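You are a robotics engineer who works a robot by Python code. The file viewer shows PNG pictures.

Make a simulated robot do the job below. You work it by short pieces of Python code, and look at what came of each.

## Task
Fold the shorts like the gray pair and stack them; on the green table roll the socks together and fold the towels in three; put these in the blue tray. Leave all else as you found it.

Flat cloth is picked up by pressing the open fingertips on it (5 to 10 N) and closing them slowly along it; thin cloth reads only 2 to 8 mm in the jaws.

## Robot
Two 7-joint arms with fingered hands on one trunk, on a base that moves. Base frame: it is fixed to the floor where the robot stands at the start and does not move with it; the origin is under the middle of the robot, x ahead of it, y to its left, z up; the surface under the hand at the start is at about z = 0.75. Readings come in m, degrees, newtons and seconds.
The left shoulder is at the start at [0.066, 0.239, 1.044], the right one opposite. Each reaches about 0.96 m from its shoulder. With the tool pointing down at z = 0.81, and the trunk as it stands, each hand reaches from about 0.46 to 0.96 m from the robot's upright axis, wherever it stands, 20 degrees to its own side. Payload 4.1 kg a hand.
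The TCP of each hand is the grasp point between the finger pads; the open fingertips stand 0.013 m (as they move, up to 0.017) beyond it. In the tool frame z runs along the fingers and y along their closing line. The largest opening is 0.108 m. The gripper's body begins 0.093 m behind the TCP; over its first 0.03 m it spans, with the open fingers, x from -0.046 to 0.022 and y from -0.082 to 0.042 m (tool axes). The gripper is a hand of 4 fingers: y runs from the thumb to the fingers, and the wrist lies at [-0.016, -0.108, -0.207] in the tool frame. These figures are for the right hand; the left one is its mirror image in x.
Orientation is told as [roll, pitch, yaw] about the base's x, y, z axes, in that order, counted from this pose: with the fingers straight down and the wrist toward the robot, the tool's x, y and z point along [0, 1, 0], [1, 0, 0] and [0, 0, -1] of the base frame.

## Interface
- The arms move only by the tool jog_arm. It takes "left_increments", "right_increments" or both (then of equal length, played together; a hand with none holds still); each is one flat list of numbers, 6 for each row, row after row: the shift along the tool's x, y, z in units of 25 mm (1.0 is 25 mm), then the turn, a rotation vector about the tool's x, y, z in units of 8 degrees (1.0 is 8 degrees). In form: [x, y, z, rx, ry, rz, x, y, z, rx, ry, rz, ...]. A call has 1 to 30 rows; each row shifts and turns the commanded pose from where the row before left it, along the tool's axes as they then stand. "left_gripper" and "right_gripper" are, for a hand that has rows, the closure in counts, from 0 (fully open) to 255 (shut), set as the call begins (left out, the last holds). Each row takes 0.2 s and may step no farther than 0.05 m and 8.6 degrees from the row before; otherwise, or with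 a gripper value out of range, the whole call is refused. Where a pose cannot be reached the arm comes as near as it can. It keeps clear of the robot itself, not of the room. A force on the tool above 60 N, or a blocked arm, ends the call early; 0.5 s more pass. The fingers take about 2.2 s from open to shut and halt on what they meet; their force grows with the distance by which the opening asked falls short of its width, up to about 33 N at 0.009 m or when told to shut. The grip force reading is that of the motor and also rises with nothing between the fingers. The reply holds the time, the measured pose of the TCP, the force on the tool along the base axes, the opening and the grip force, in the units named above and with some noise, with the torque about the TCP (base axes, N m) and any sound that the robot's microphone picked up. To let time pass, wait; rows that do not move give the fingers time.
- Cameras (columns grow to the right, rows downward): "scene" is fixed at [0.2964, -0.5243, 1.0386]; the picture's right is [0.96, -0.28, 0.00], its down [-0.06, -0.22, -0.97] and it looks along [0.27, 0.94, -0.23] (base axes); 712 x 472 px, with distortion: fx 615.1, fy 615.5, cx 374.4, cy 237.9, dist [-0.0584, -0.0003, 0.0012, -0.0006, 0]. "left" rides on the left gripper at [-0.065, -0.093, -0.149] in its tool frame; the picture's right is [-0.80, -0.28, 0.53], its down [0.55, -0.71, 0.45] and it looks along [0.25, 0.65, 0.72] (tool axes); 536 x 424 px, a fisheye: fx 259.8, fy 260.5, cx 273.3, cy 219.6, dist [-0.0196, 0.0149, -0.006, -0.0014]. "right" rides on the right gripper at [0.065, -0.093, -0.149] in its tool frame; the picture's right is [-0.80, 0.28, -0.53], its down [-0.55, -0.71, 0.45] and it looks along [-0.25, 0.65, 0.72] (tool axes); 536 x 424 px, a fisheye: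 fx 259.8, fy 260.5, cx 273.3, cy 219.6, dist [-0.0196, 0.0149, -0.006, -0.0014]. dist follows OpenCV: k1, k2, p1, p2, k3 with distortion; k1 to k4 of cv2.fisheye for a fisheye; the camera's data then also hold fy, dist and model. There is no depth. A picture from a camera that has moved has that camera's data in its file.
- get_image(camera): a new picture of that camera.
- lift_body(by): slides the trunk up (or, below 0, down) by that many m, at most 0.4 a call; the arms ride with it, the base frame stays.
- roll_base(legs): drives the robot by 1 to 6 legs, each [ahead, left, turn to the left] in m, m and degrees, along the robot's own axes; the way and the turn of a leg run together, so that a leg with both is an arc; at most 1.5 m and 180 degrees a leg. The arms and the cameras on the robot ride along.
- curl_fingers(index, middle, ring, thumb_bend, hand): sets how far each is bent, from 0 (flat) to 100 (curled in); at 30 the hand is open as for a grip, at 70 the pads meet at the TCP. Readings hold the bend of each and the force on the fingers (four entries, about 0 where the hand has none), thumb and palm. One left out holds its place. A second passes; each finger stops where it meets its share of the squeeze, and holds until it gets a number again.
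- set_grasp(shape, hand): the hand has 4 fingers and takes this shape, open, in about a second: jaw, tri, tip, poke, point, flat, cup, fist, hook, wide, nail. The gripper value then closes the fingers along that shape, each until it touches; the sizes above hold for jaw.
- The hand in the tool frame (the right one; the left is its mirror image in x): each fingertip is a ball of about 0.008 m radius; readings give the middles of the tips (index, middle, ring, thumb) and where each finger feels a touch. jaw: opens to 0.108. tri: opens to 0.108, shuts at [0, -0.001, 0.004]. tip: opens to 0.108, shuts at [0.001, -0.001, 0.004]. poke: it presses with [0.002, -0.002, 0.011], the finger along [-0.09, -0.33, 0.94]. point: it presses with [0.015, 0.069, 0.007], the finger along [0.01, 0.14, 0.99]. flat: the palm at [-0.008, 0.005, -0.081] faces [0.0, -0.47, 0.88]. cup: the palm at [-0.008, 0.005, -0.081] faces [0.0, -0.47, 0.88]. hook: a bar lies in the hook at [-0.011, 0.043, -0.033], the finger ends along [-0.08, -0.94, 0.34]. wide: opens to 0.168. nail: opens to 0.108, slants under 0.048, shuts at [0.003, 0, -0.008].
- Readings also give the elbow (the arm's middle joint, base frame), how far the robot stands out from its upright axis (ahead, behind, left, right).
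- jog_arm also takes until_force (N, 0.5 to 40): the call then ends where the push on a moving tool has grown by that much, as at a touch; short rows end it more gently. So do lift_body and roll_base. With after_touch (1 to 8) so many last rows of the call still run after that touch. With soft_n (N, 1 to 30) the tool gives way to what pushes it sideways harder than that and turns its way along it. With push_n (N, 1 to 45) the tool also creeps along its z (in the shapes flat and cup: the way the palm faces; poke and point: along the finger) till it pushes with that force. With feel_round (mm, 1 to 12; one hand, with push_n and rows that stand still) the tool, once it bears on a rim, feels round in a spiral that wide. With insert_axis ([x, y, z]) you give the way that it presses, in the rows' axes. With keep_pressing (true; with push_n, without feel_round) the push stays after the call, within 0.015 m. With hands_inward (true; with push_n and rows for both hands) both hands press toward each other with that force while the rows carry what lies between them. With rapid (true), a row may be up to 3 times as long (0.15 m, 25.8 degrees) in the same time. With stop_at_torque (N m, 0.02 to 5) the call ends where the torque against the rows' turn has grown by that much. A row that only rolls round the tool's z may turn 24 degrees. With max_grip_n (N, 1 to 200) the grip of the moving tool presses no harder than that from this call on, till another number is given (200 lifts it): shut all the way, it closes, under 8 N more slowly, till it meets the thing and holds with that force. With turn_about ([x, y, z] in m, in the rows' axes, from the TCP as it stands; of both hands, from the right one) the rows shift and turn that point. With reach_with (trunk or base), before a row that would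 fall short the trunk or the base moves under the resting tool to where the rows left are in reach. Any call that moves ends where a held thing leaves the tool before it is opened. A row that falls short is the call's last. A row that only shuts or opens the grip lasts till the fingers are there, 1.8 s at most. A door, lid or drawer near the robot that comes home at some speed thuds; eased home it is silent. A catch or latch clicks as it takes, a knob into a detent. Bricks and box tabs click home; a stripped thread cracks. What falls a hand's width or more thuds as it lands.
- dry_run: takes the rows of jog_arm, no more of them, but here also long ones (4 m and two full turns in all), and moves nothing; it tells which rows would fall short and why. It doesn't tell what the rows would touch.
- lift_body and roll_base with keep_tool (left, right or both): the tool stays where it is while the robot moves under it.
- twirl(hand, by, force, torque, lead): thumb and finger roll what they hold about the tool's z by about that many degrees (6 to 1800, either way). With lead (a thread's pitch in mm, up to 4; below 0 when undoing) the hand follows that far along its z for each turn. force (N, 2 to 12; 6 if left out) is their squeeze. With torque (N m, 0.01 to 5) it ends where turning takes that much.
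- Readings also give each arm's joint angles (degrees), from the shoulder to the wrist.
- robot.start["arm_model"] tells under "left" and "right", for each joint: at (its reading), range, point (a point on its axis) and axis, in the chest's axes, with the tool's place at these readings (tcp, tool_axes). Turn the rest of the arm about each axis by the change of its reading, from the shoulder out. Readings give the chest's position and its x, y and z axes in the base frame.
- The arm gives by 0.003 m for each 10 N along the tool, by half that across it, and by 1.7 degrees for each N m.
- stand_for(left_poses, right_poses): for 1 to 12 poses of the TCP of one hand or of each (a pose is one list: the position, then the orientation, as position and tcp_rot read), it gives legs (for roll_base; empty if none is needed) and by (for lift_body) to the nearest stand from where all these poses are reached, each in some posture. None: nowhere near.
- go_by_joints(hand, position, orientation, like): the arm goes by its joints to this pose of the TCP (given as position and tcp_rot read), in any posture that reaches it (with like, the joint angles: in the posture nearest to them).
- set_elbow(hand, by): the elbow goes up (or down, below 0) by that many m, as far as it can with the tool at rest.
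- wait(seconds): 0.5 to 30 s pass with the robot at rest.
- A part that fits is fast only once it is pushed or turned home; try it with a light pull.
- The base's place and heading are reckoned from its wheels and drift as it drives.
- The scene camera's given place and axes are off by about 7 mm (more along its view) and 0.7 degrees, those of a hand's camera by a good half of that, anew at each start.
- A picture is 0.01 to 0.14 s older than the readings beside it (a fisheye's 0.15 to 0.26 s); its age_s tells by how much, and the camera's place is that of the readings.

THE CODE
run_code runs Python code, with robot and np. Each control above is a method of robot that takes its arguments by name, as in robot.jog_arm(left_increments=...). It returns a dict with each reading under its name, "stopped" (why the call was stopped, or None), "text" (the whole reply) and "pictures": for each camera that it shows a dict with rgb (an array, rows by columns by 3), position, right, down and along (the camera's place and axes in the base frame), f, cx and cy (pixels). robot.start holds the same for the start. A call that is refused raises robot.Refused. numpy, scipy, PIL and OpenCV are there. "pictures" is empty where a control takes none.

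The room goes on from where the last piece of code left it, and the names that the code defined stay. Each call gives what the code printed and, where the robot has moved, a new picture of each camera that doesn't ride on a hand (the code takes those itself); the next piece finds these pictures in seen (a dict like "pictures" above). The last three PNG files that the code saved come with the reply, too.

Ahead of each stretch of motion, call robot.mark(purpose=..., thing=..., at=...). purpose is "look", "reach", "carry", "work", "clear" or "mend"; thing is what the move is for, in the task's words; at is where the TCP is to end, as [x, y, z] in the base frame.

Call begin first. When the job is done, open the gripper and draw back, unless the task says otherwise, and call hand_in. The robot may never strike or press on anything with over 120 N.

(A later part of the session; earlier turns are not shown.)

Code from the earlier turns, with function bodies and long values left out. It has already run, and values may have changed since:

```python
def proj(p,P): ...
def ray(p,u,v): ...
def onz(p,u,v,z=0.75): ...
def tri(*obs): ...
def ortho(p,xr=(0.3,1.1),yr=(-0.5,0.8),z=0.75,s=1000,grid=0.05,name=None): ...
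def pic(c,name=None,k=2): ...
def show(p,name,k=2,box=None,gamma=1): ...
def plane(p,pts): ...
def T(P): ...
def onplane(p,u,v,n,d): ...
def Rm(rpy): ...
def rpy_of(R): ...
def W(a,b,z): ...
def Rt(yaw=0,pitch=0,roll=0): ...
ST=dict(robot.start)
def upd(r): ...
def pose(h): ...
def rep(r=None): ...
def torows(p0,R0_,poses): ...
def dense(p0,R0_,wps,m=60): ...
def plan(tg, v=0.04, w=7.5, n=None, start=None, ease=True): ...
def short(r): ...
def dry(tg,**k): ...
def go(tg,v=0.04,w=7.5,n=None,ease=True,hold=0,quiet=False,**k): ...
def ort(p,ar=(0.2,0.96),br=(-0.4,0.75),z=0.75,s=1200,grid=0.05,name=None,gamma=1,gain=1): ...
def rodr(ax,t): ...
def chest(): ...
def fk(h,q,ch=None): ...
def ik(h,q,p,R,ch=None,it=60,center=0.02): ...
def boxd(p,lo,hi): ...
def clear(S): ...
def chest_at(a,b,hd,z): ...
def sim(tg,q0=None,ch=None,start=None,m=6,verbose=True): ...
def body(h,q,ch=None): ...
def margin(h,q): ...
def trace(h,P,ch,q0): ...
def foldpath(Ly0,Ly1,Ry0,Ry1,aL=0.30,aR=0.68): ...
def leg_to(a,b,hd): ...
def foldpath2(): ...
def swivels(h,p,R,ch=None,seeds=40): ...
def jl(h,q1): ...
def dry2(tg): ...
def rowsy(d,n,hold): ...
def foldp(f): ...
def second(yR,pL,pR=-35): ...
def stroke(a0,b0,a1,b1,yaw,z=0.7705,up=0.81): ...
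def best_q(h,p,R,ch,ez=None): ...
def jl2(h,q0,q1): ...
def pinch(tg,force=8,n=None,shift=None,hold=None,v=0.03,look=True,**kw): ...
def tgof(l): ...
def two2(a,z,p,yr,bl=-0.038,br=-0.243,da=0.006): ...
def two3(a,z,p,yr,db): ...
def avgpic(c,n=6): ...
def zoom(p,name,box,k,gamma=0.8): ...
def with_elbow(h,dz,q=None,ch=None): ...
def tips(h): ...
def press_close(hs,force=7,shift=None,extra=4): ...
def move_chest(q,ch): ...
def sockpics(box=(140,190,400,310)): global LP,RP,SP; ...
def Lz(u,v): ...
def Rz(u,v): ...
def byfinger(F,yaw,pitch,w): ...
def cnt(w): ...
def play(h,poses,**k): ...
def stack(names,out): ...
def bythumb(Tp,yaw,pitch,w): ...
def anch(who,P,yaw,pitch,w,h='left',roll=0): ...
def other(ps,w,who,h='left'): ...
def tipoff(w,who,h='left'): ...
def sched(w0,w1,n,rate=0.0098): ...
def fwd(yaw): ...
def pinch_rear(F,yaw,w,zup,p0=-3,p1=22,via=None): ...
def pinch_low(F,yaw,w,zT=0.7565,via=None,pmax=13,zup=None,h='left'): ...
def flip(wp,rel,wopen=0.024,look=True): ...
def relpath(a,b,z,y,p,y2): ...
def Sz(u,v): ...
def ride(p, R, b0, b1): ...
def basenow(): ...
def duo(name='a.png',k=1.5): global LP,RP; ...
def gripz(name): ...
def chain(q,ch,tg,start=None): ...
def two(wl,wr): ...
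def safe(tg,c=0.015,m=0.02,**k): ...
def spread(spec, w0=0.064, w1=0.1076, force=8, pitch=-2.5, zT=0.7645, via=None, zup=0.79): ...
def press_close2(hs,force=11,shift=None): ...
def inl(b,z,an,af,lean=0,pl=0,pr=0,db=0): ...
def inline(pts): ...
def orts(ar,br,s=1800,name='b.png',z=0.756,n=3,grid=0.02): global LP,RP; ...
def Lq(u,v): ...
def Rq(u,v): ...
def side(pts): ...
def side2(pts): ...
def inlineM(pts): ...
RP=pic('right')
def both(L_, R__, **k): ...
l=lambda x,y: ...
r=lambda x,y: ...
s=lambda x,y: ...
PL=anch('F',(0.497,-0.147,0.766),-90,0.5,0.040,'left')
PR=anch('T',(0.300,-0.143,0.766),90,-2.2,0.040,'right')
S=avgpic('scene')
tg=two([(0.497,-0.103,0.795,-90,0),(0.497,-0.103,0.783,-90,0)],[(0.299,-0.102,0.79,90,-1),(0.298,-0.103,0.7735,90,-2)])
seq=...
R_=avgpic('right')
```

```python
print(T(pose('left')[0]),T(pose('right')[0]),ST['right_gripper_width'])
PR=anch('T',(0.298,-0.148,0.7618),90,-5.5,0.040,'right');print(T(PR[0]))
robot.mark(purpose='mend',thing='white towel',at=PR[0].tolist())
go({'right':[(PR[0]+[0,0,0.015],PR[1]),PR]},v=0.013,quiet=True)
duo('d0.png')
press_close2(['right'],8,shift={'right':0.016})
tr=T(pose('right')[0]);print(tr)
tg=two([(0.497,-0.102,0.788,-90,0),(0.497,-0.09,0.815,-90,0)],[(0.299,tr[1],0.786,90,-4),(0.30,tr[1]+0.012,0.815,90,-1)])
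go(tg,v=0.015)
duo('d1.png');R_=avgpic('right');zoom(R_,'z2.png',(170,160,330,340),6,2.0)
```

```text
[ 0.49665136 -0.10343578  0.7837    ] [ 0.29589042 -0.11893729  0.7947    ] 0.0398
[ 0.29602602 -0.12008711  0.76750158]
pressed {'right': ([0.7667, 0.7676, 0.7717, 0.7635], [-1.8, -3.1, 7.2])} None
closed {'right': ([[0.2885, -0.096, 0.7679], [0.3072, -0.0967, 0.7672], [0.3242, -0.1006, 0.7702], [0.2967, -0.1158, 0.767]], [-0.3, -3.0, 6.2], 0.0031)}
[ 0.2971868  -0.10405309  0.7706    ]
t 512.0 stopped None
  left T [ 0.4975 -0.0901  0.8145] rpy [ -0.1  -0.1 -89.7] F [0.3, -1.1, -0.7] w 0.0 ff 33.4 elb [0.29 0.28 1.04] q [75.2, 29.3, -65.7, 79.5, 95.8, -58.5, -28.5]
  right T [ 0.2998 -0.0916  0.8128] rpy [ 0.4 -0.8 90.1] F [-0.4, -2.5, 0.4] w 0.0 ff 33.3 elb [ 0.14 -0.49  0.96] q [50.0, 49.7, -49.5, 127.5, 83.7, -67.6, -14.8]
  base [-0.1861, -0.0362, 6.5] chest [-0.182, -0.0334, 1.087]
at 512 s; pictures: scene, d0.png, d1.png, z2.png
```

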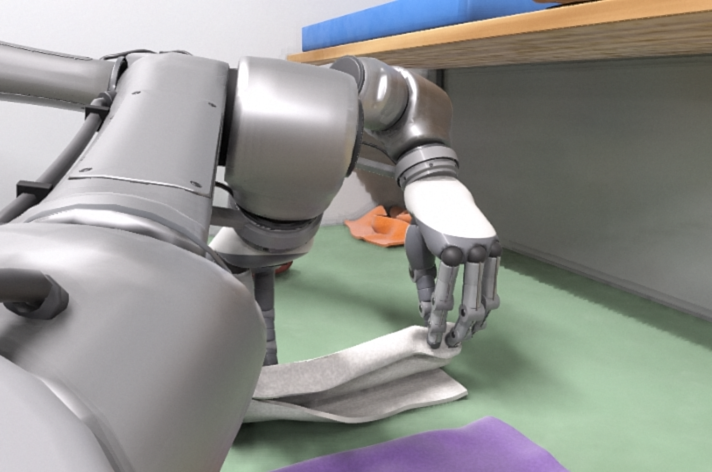

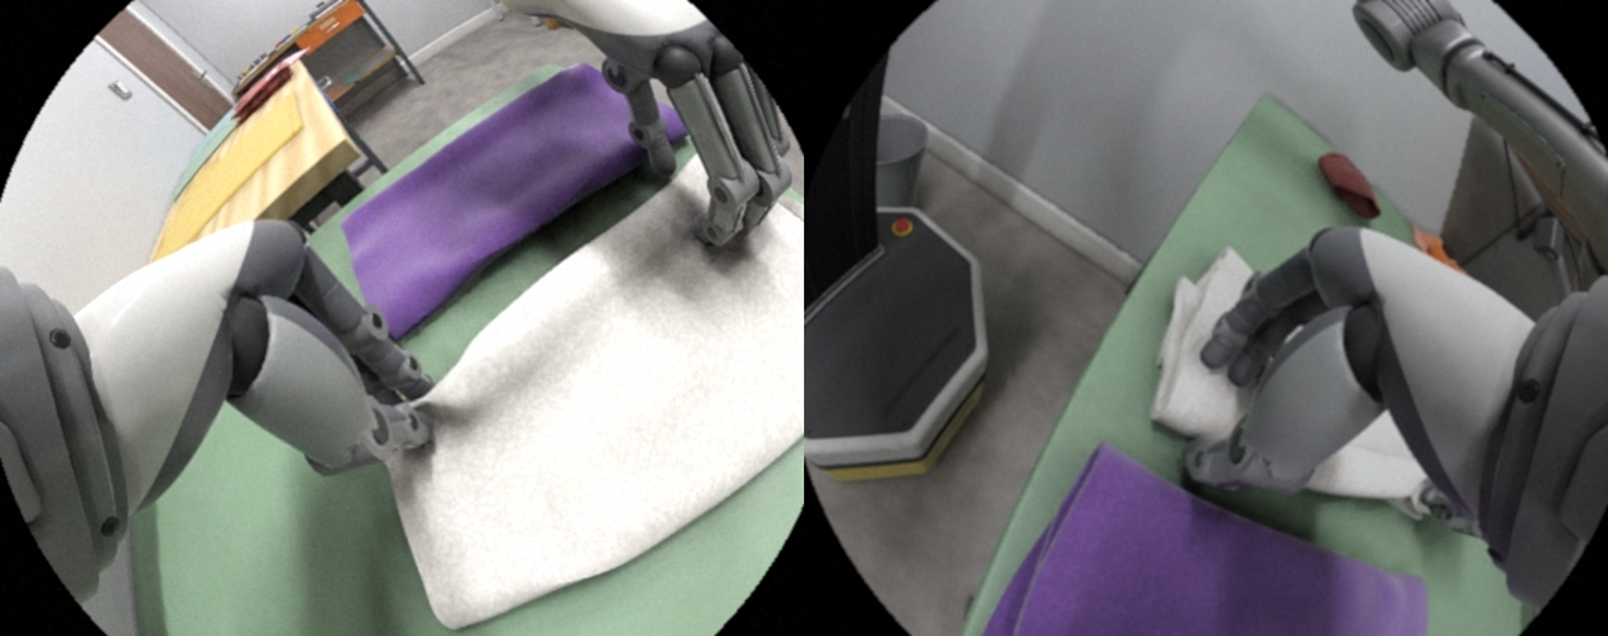

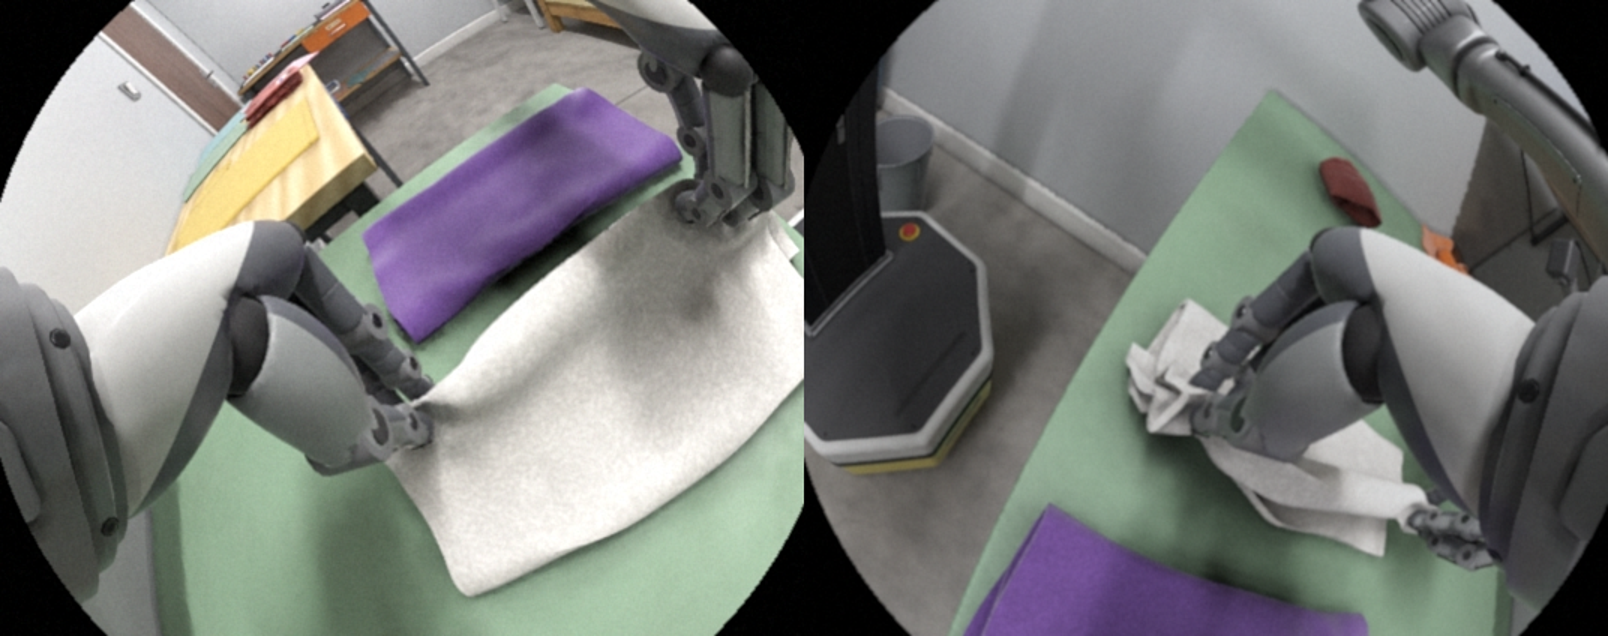

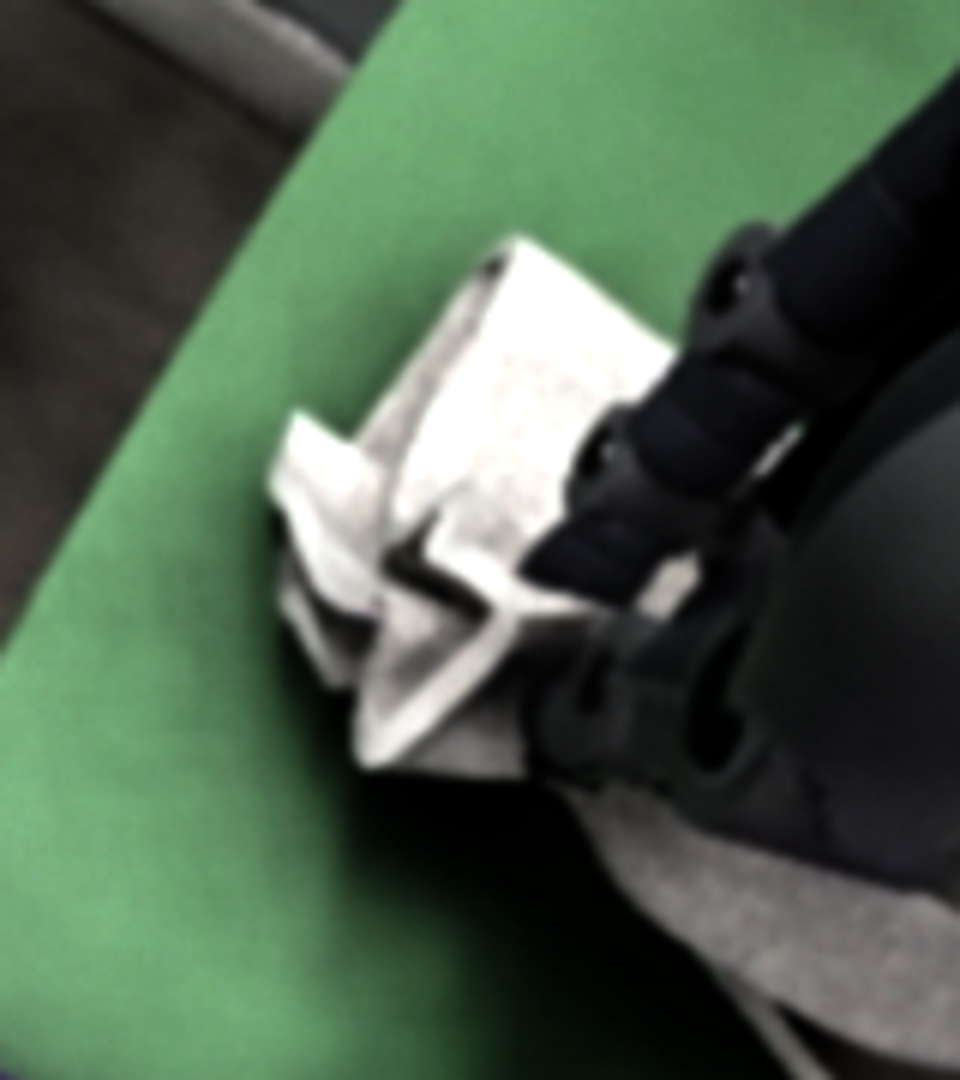

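```python
S=avgpic('scene');zoom(S,'z3.png',(220,310,500,440),6,1.2)
zoom(R_,'z1.png',(230,230,420,390),6,1.5)
for z in [0.756,0.77,0.785]:
    print(z,[np.round(proj(S,W(a,-0.105,z))).tolist() for a in [0.27,0.3,0.35,0.4]],[np.round(proj(R_,W(a,-0.105,z))).tolist() for a in [0.27,0.3,0.35,0.4]])
```

```text
0.756 [[201.0, 452.0], [238.0, 444.0], [295.0, 431.0], [348.0, 418.0]] [[203.0, 287.0], [233.0, 304.0], [279.0, 328.0], [318.0, 346.0]]
0.77 [[200.0, 437.0], [237.0, 429.0], [295.0, 416.0], [348.0, 404.0]] [[209.0, 283.0], [240.0, 301.0], [287.0, 326.0], [327.0, 344.0]]
0.785 [[199.0, 420.0], [236.0, 412.0], [294.0, 400.0], [348.0, 389.0]] [[215.0, 278.0], [248.0, 297.0], [298.0, 323.0], [338.0, 342.0]]
at 512 s; pictures: z3.png, z1.png
```

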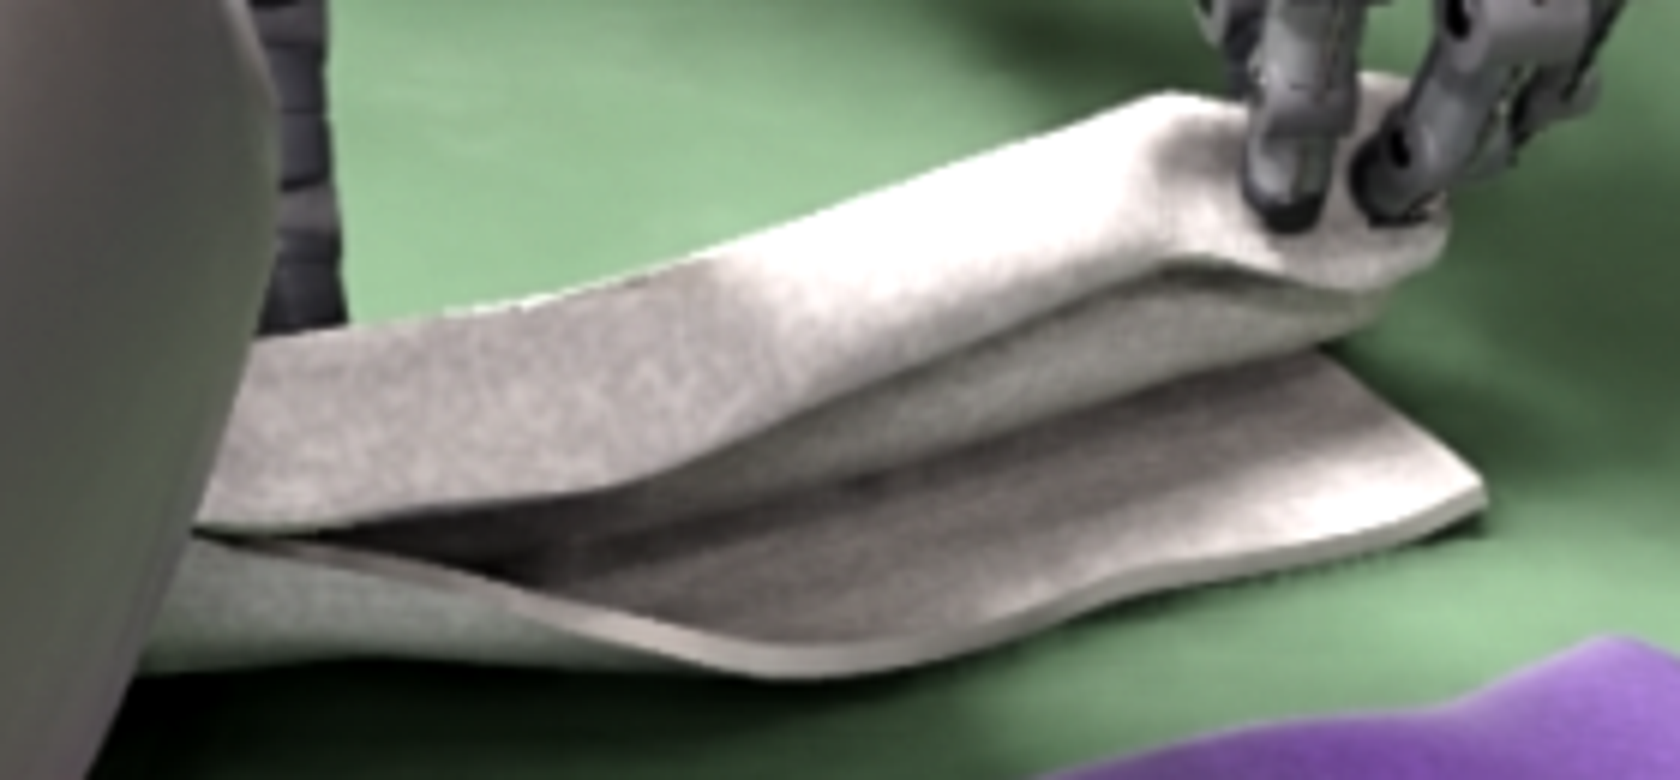

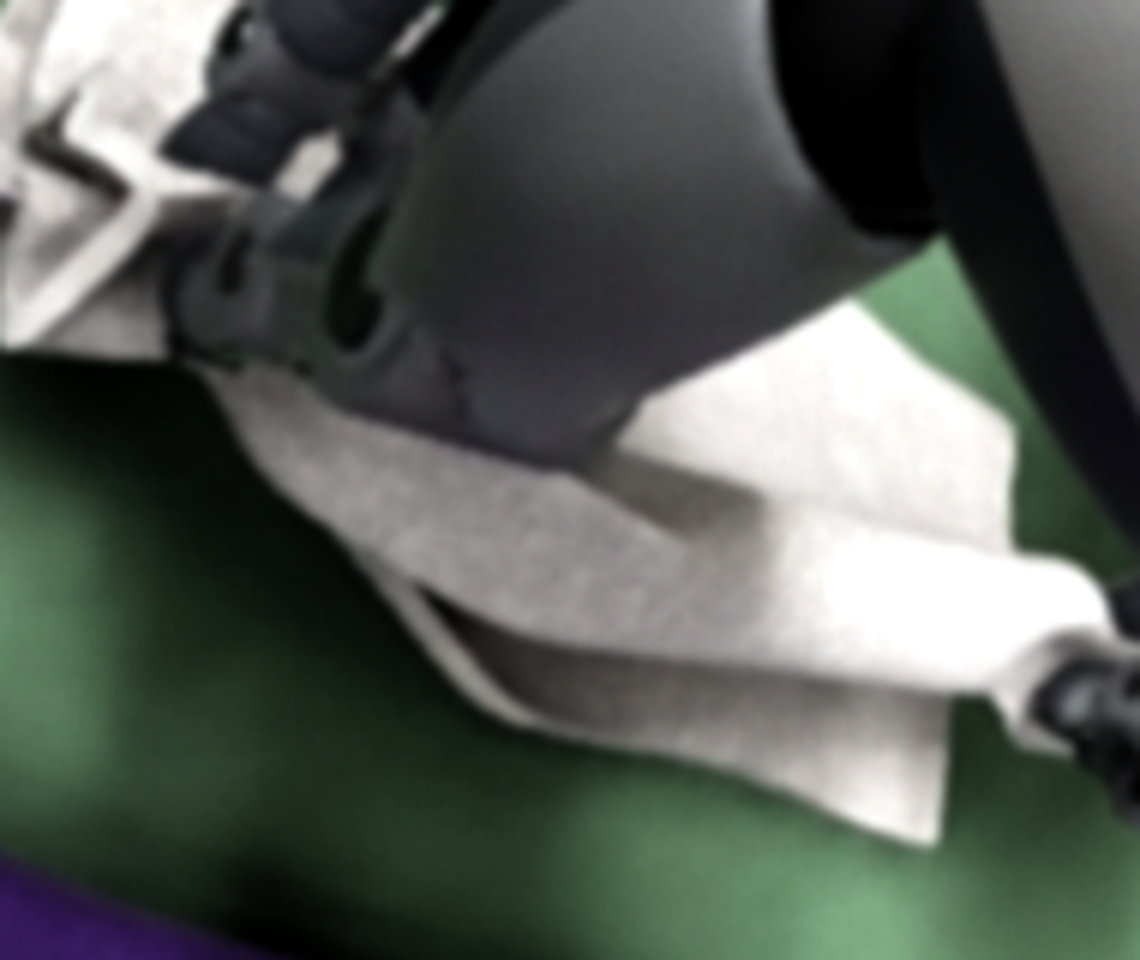

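```python
robot.mark(purpose='mend',thing='white towel',at=W(0.50,0.13,0.79).tolist())
tg=two([(0.497,-0.088,0.815,-90,0),(0.497,-0.085,0.815,-90,0)],[(0.299,-0.101,0.79,90,-2),(0.298,-0.104,0.7735,90,-2)])
go(tg,v=0.015,quiet=True)
seq=[(-0.104,0.7735),(-0.104,0.7735),(-0.104,0.7735),(-0.105,0.7745),(-0.107,0.779),(-0.112,0.79),(-0.12,0.805),(-0.13,0.82)]
play('right',[(W(0.298,b,z),Rt(90,-2)) for b,z in seq],right_gripper=cnt(0.045))
tg={'left':[(W(a,b,z),Rt(-90,p)) for a,b,z,p in [(0.495,-0.05,0.848,0),(0.49,0.0,0.868,0),(0.485,0.06,0.86,-3),(0.485,0.115,0.83,-6),(0.485,0.145,0.80,-8)]]}
if safe(tg):
    go(tg,v=0.02)
duo('d1.png');orts((0.22,0.58),(-0.2,0.2),2100,'o1.png',0.758)
```

```text
err {'left': np.float64(0.0)} clear {'left': (np.float64(0.038), 'wrist-shelf', 1.8)} mutual (np.float64(0.121), 'cam/palm', 0.0)
t 519.3 stopped None
  left T [0.4846 0.1467 0.7997] rpy [ -0.3  -7.7 -90.1] F [1.6, -1.4, 1.3] w 0.0 ff 32.8 elb [0.21 0.46 1.02] q [59.1, 54.8, -53.8, 89.7, 111.6, -62.2, -51.8]
  right T [ 0.2962 -0.1298  0.818 ] rpy [ 0.3 -1.8 89.7] F [-1.7, -2.6, 0.6] w 0.0468 ff 0.2 elb [ 0.12 -0.52  0.97] q [47.3, 55.5, -46.1, 128.8, 88.5, -66.2, -19.4]
  base [-0.1861, -0.0362, 6.5] chest [-0.1824, -0.0325, 1.0863]
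at 519 s; pictures: scene, d1.png, o1.png
```

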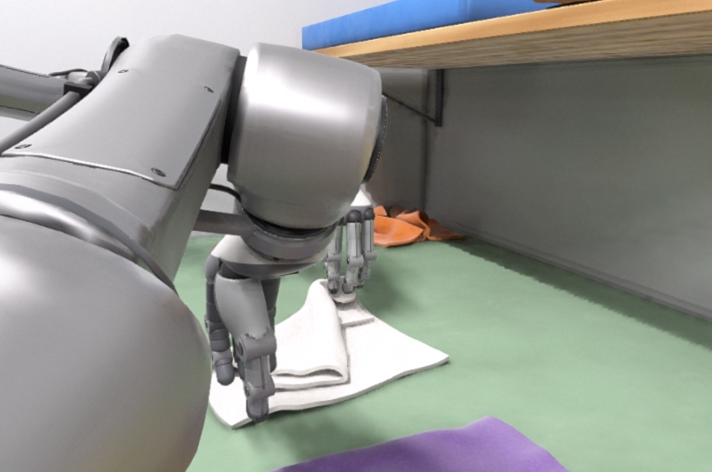

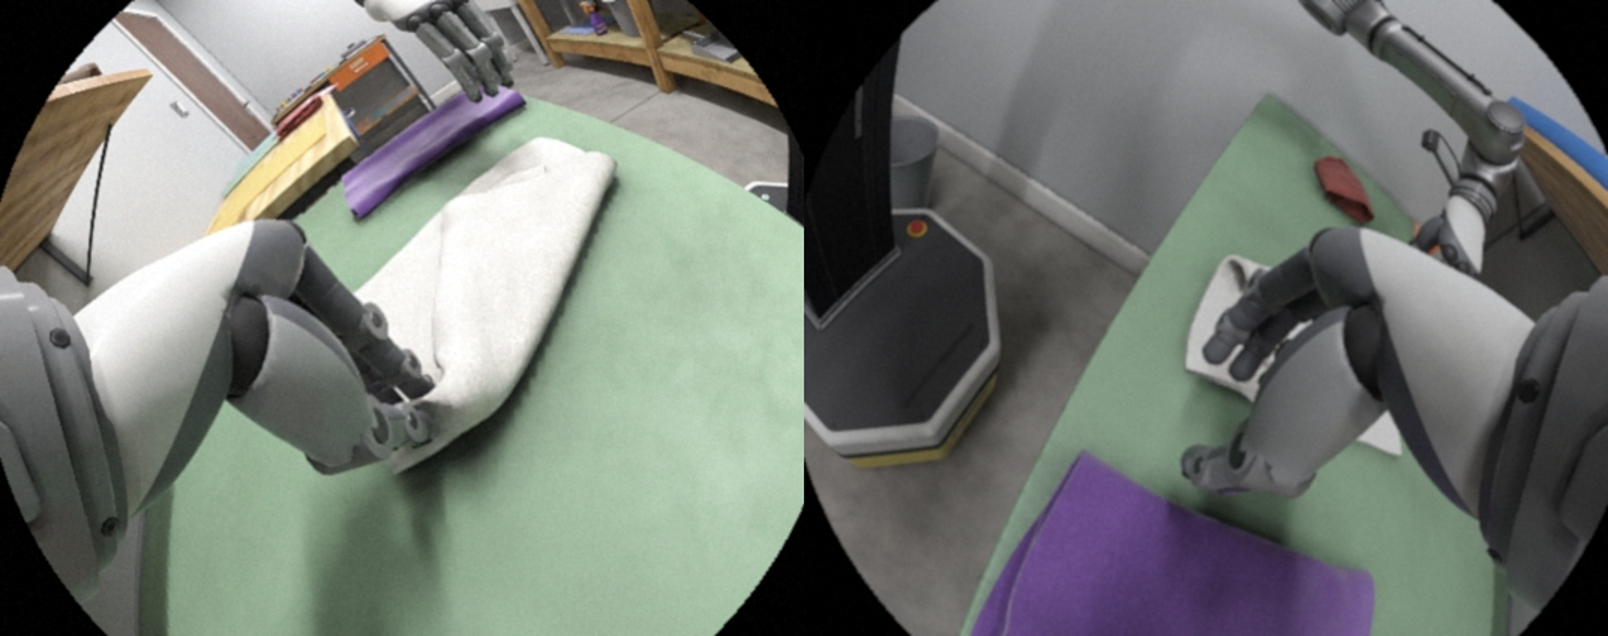

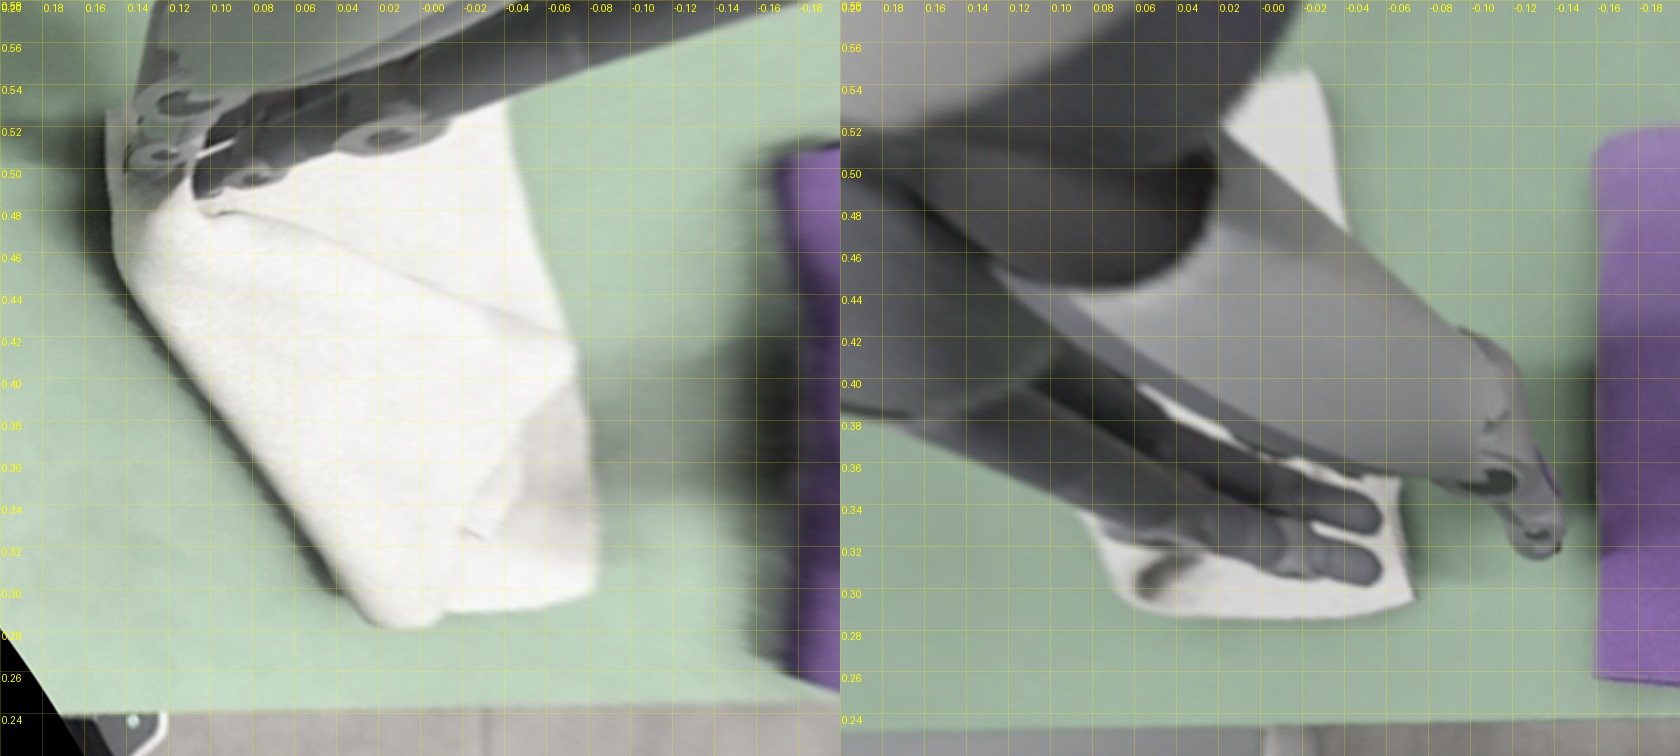

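```python
S=avgpic('scene');L=avgpic('left');R_=avgpic('right')
zoom(S,'z3.png',(190,270,470,440),6,2.0)
zoom(L,'z1.png',(230,80,430,260),6,3.0)
zoom(R_,'z2.png',(240,150,330,280),8,2.0)
```

```text
at 519 s; pictures: z3.png, z1.png, z2.png
```

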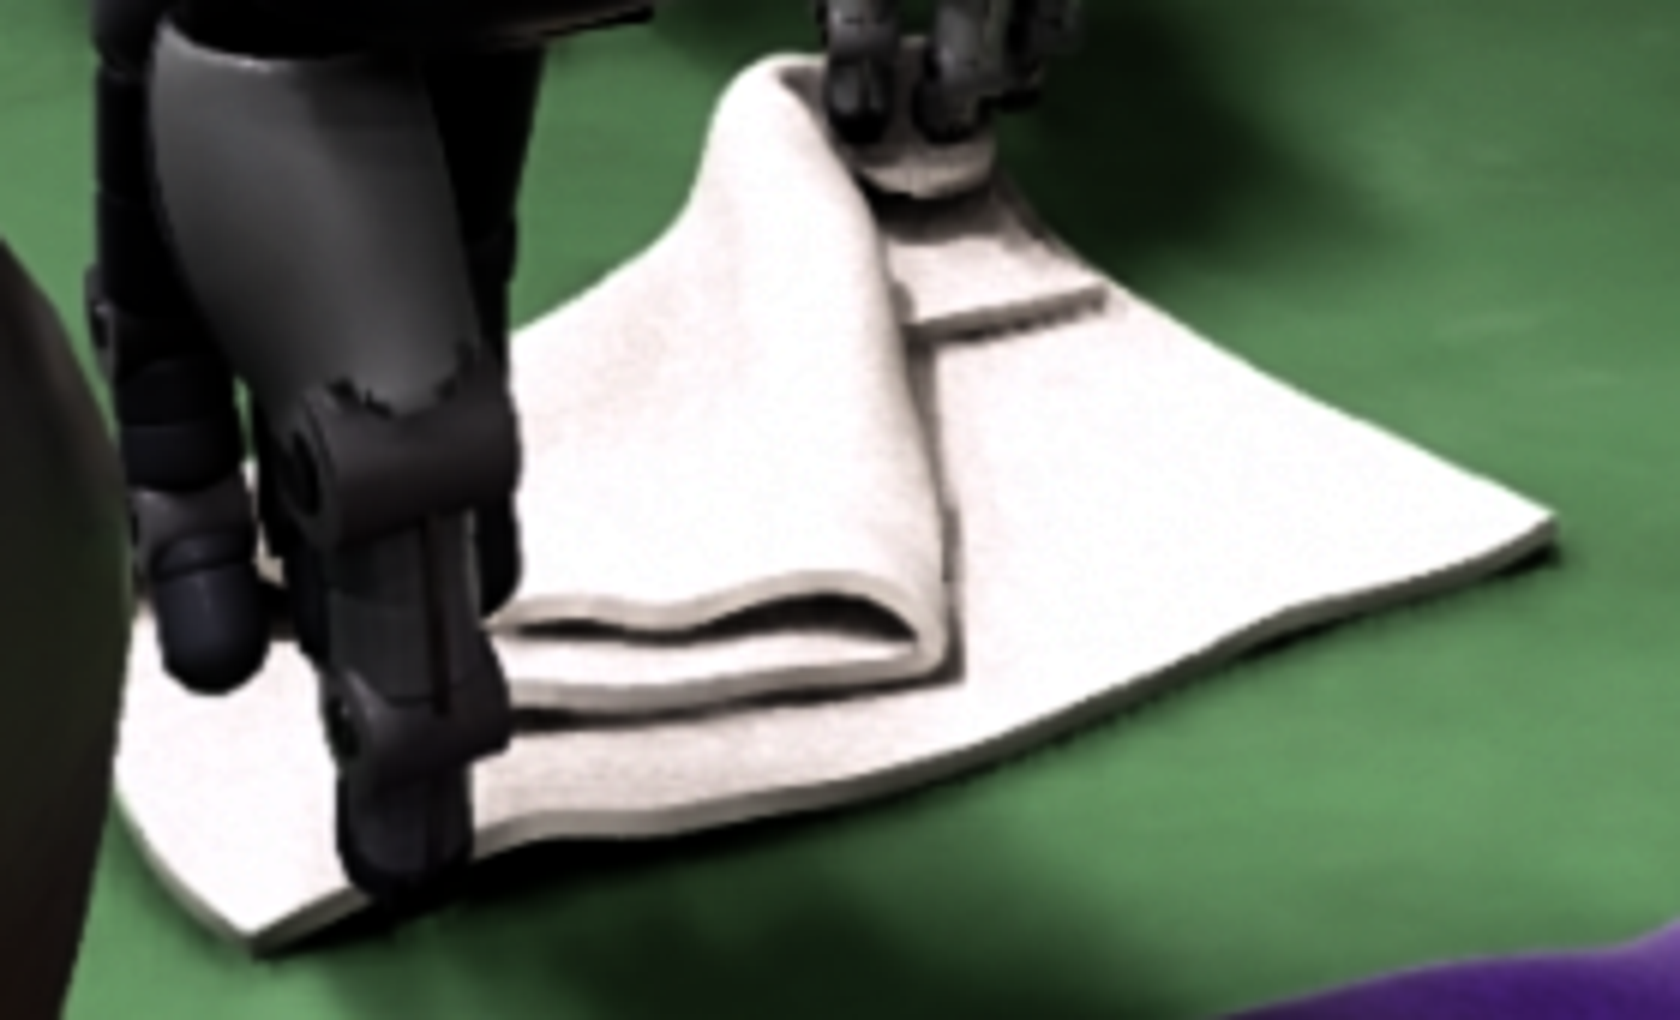

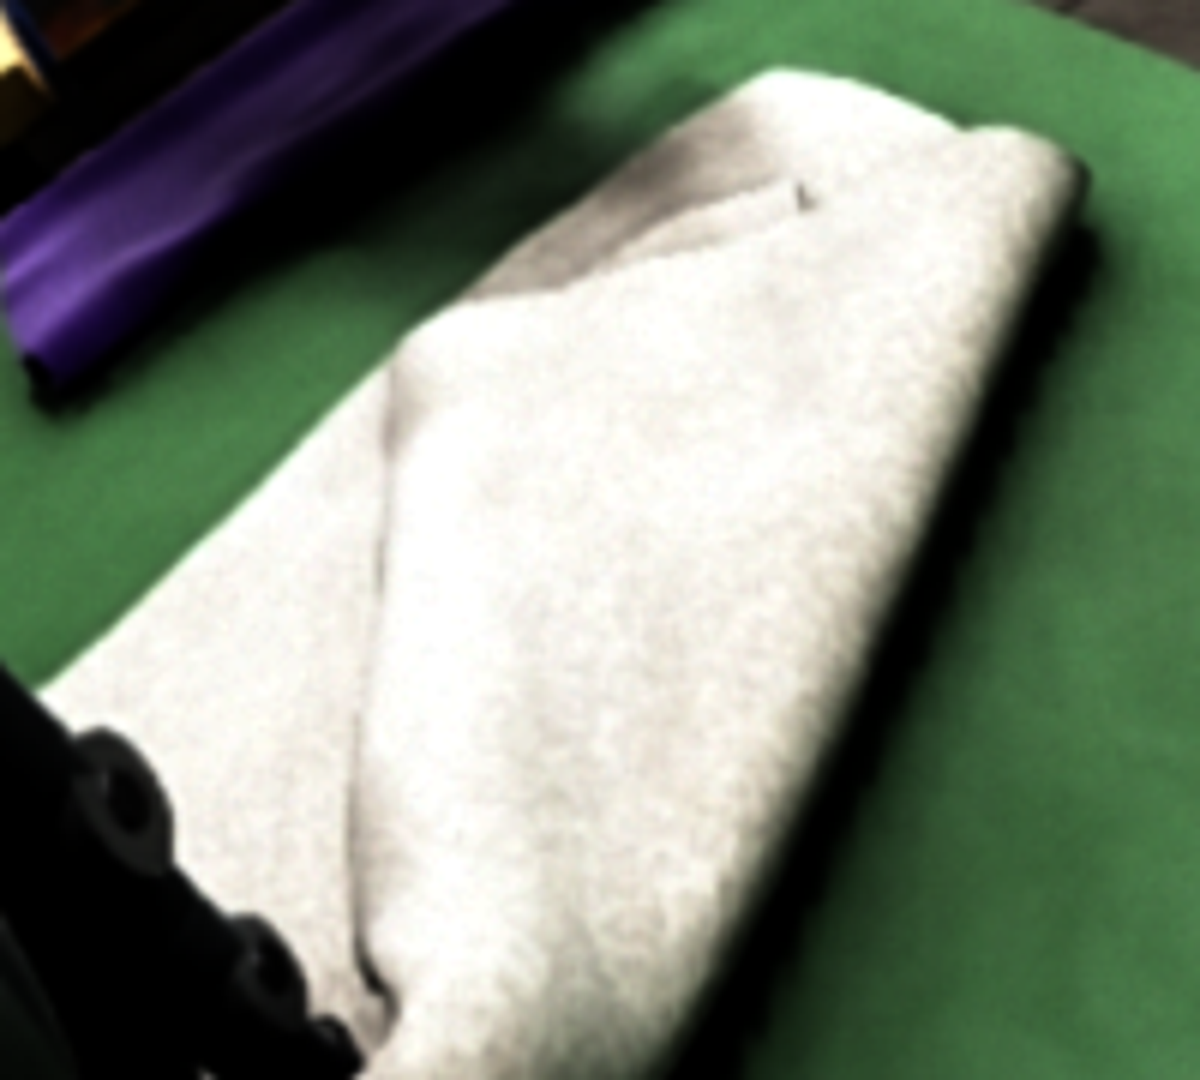

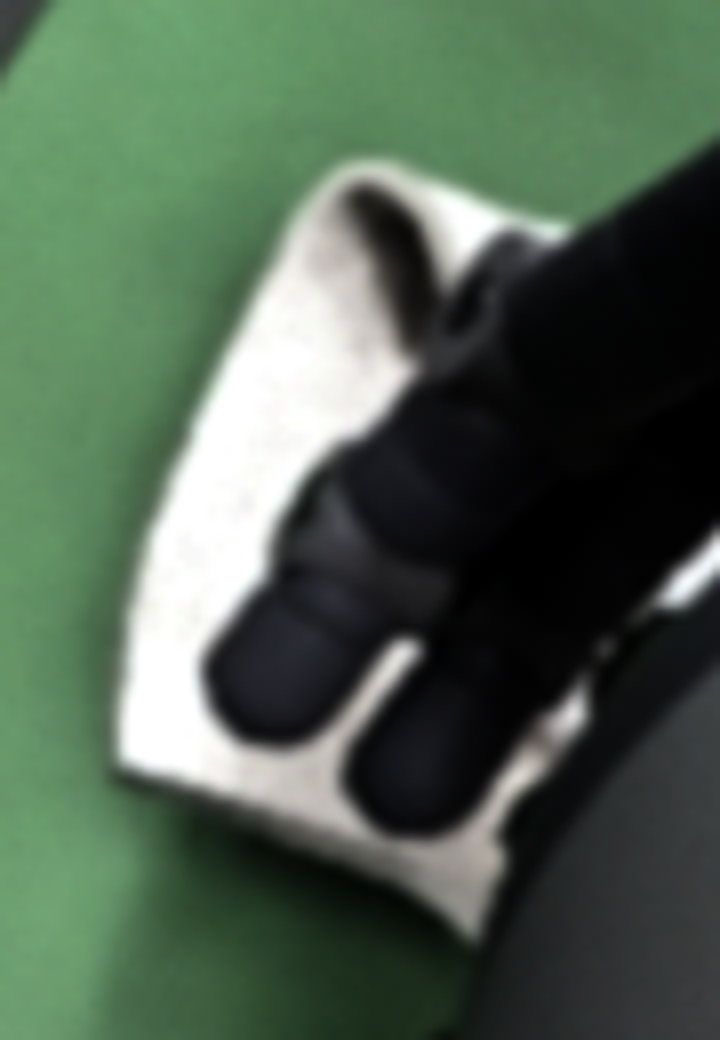

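```python
PR=anch('T',(0.311,-0.063,0.7625),99,-13,0.046,'right');print(T(PR[0]))
tg={'right':[(PR[0]+[0,-0.005,0.025],PR[1]),PR]}
if safe(tg):
    robot.mark(purpose='mend',thing='white towel',at=PR[0].tolist())
    go(tg,v=0.02,quiet=True)
    upd(robot.jog_arm(right_increments=[0.]*12,push_n=5,keep_pressing=True));print(np.round(tips('right'),4),ST['right_wrist_force'])
    tg={'left':[(W(0.47,0.17,0.795),Rt(-90,-8)),(W(0.455,0.19,0.783),Rt(-90,-8))]}
    go(tg,v=0.015)
    duo('d1.png');orts((0.22,0.58),(-0.14,0.24),2200,'o1.png',0.758)
```

```text
[ 0.30395498 -0.03398972  0.77244844]
err {'right': np.float64(0.0)} clear {'right': (np.float64(0.075), 'palm-table', 2.0)} mutual (np.float64(0.16), 'fing/fing', 2.0)
[[ 2.917e-01 -5.100e-03  7.762e-01]
 [ 3.094e-01 -3.300e-03  7.747e-01]
 [ 3.265e-01 -7.000e-04  7.802e-01]
 [ 3.113e-01 -6.340e-02  7.635e-01]] [-2.0, -2.2, 2.8]
t 524.3 stopped None
  left T [0.4545 0.1901 0.7836] rpy [  0.   -8.3 -89.6] F [1.4, -1.5, 0.4] w 0.0 ff 33.4 elb [0.17 0.5  1.01] q [53.2, 60.8, -51.6, 95.2, 113.1, -60.6, -54.4]
  right T [ 0.3044 -0.0344  0.7724] rpy [ -0.1 -13.   99. ] F [-2.6, -3.1, 4.7] w 0.0452 ff 0.1 elb [ 0.14 -0.46  0.91] q [45.7, 42.1, -49.6, 118.4, 90.2, -60.9, -33.2]
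  base [-0.1861, -0.0362, 6.5] chest [-0.1829, -0.0321, 1.0863]
at 524 s; pictures: scene, d1.png, o1.png
```

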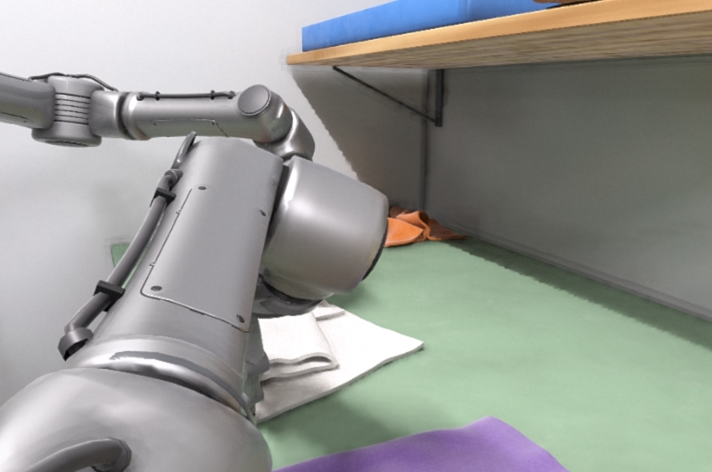

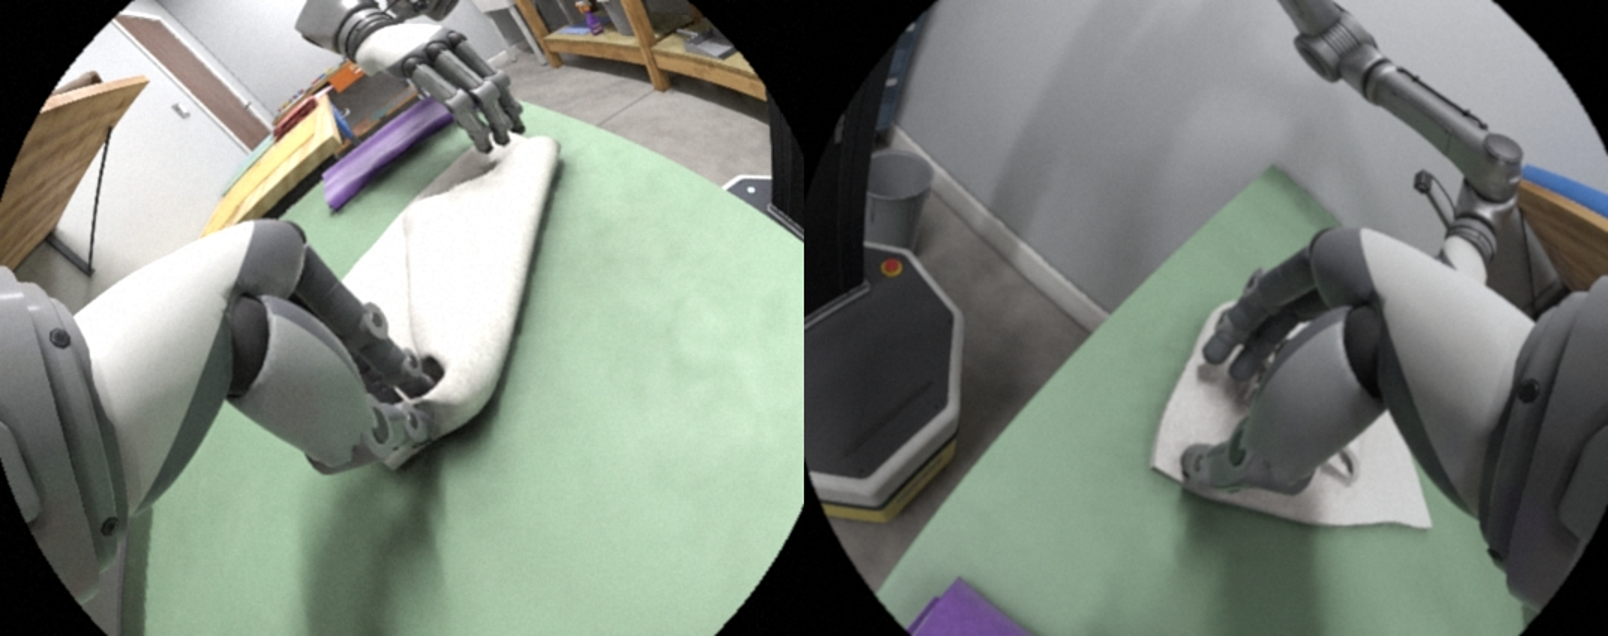

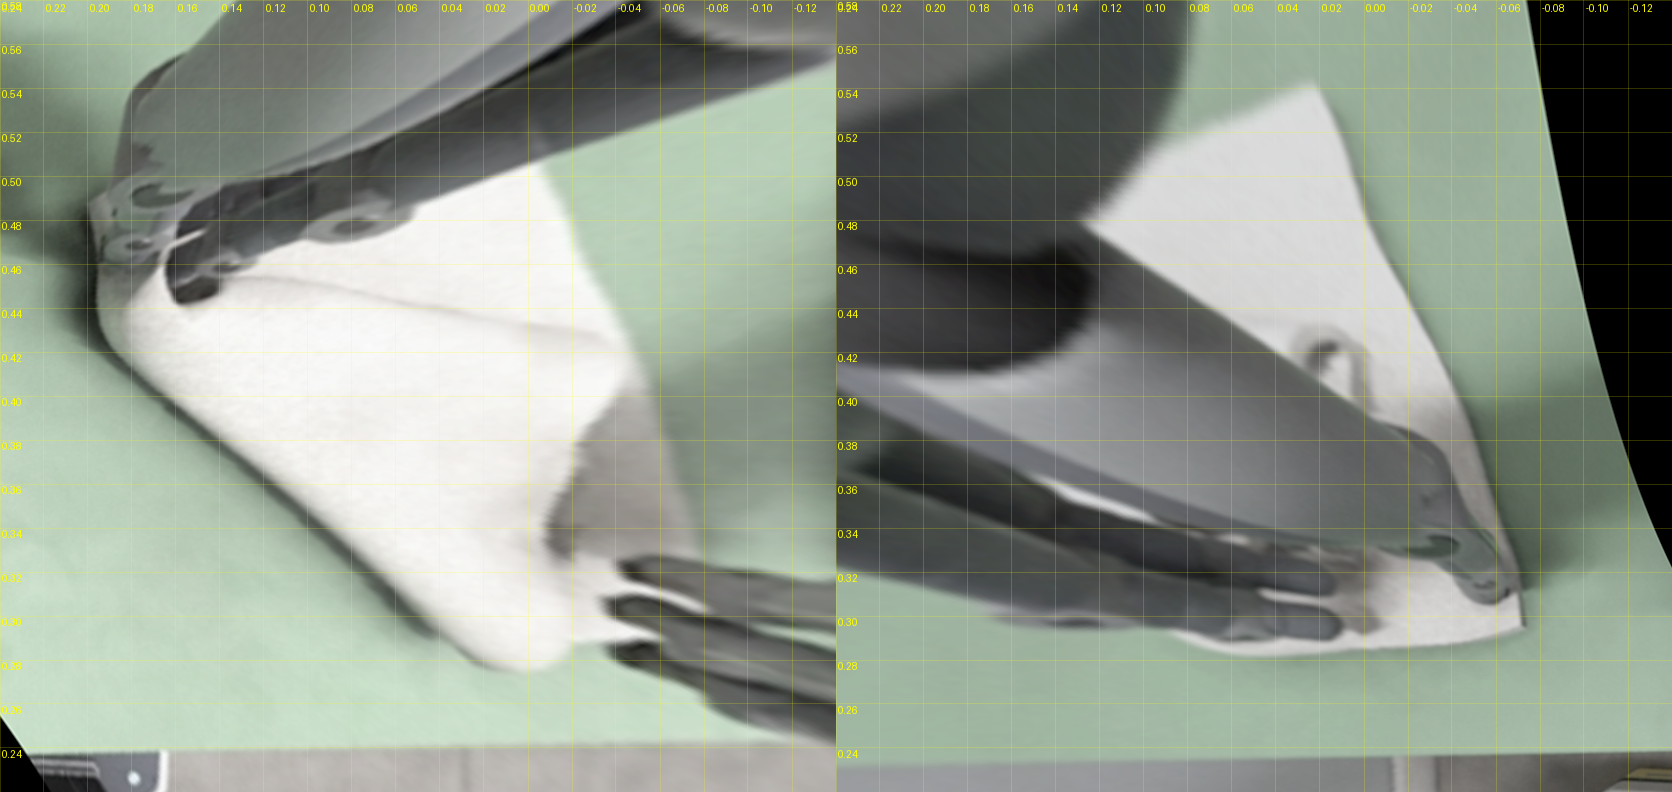

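```python
S=pic('scene');X,e=tri((S,423,343),(RP,(1431-804)/1.5,526/1.5));print(np.round(T(X),4),e)
robot.mark(purpose='mend',thing='white towel',at=W(0.505,0.049,0.765).tolist())
play('left',[(W(0.4545,b,z),Rt(-90,-8)) for b,z in [(0.19,0.782),(0.19,0.782),(0.19,0.783),(0.189,0.788),(0.187,0.798),(0.183,0.812)]],left_gripper=cnt(0.045))
PL=anch('F',(0.515,0.019,0.7625),-71,-0.8,0.045,'left');print(T(PL[0]))
PR=anch('T',(0.311,-0.0625,0.7622),104,-0.8,0.045,'right');print(T(PR[0]))
pr,Rr=pose('right')
tg={'left':[(W(0.47,0.14,0.83),Rt(-84,-4)),(PL[0]+[0,0.005,0.035],PL[1]),PL],'right':[(pr,Rr),anch('T',(0.311,-0.063,0.763),102,-7,0.045,'right'),PR]}
if safe(tg):
    go(tg,v=0.025)
    duo('d1.png');gripz('g1.png')
```

```text
[0.5537 0.0302 0.7505] [array([ 0.1, -1.2]), array([-0.9,  0.6])]
[0.50509471 0.04776705 0.76587553]
[ 0.30129639 -0.03327714  0.76562901]
err {'left': np.float64(0.0), 'right': np.float64(0.0)} clear {'left': (np.float64(0.065), 'palm-table', 3.0), 'right': (np.float64(0.065), 'palm-table', 3.0)} mutual (np.float64(0.117), 'cam/palm', 3.0)
t 528.2 stopped None
  left T [0.5047 0.0474 0.7667] rpy [  0.   -1.  -71.2] F [1.1, -0.7, 1.1] w 0.0452 ff 0.0 elb [0.24 0.4  1.01] q [64.1, 45.7, -66.3, 94.0, 84.0, -49.1, -12.3]
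  right T [ 0.3013 -0.0328  0.7661] rpy [ -0.3  -0.8 104.3] F [-1.3, -2.1, 4.9] w 0.0445 ff 0.0 elb [ 0.18 -0.44  0.93] q [52.6, 39.6, -55.8, 118.3, 85.2, -68.7, -29.0]
  base [-0.1861, -0.0362, 6.5] chest [-0.1827, -0.0324, 1.0865]
at 528 s; pictures: scene, d1.png, g1.png
```

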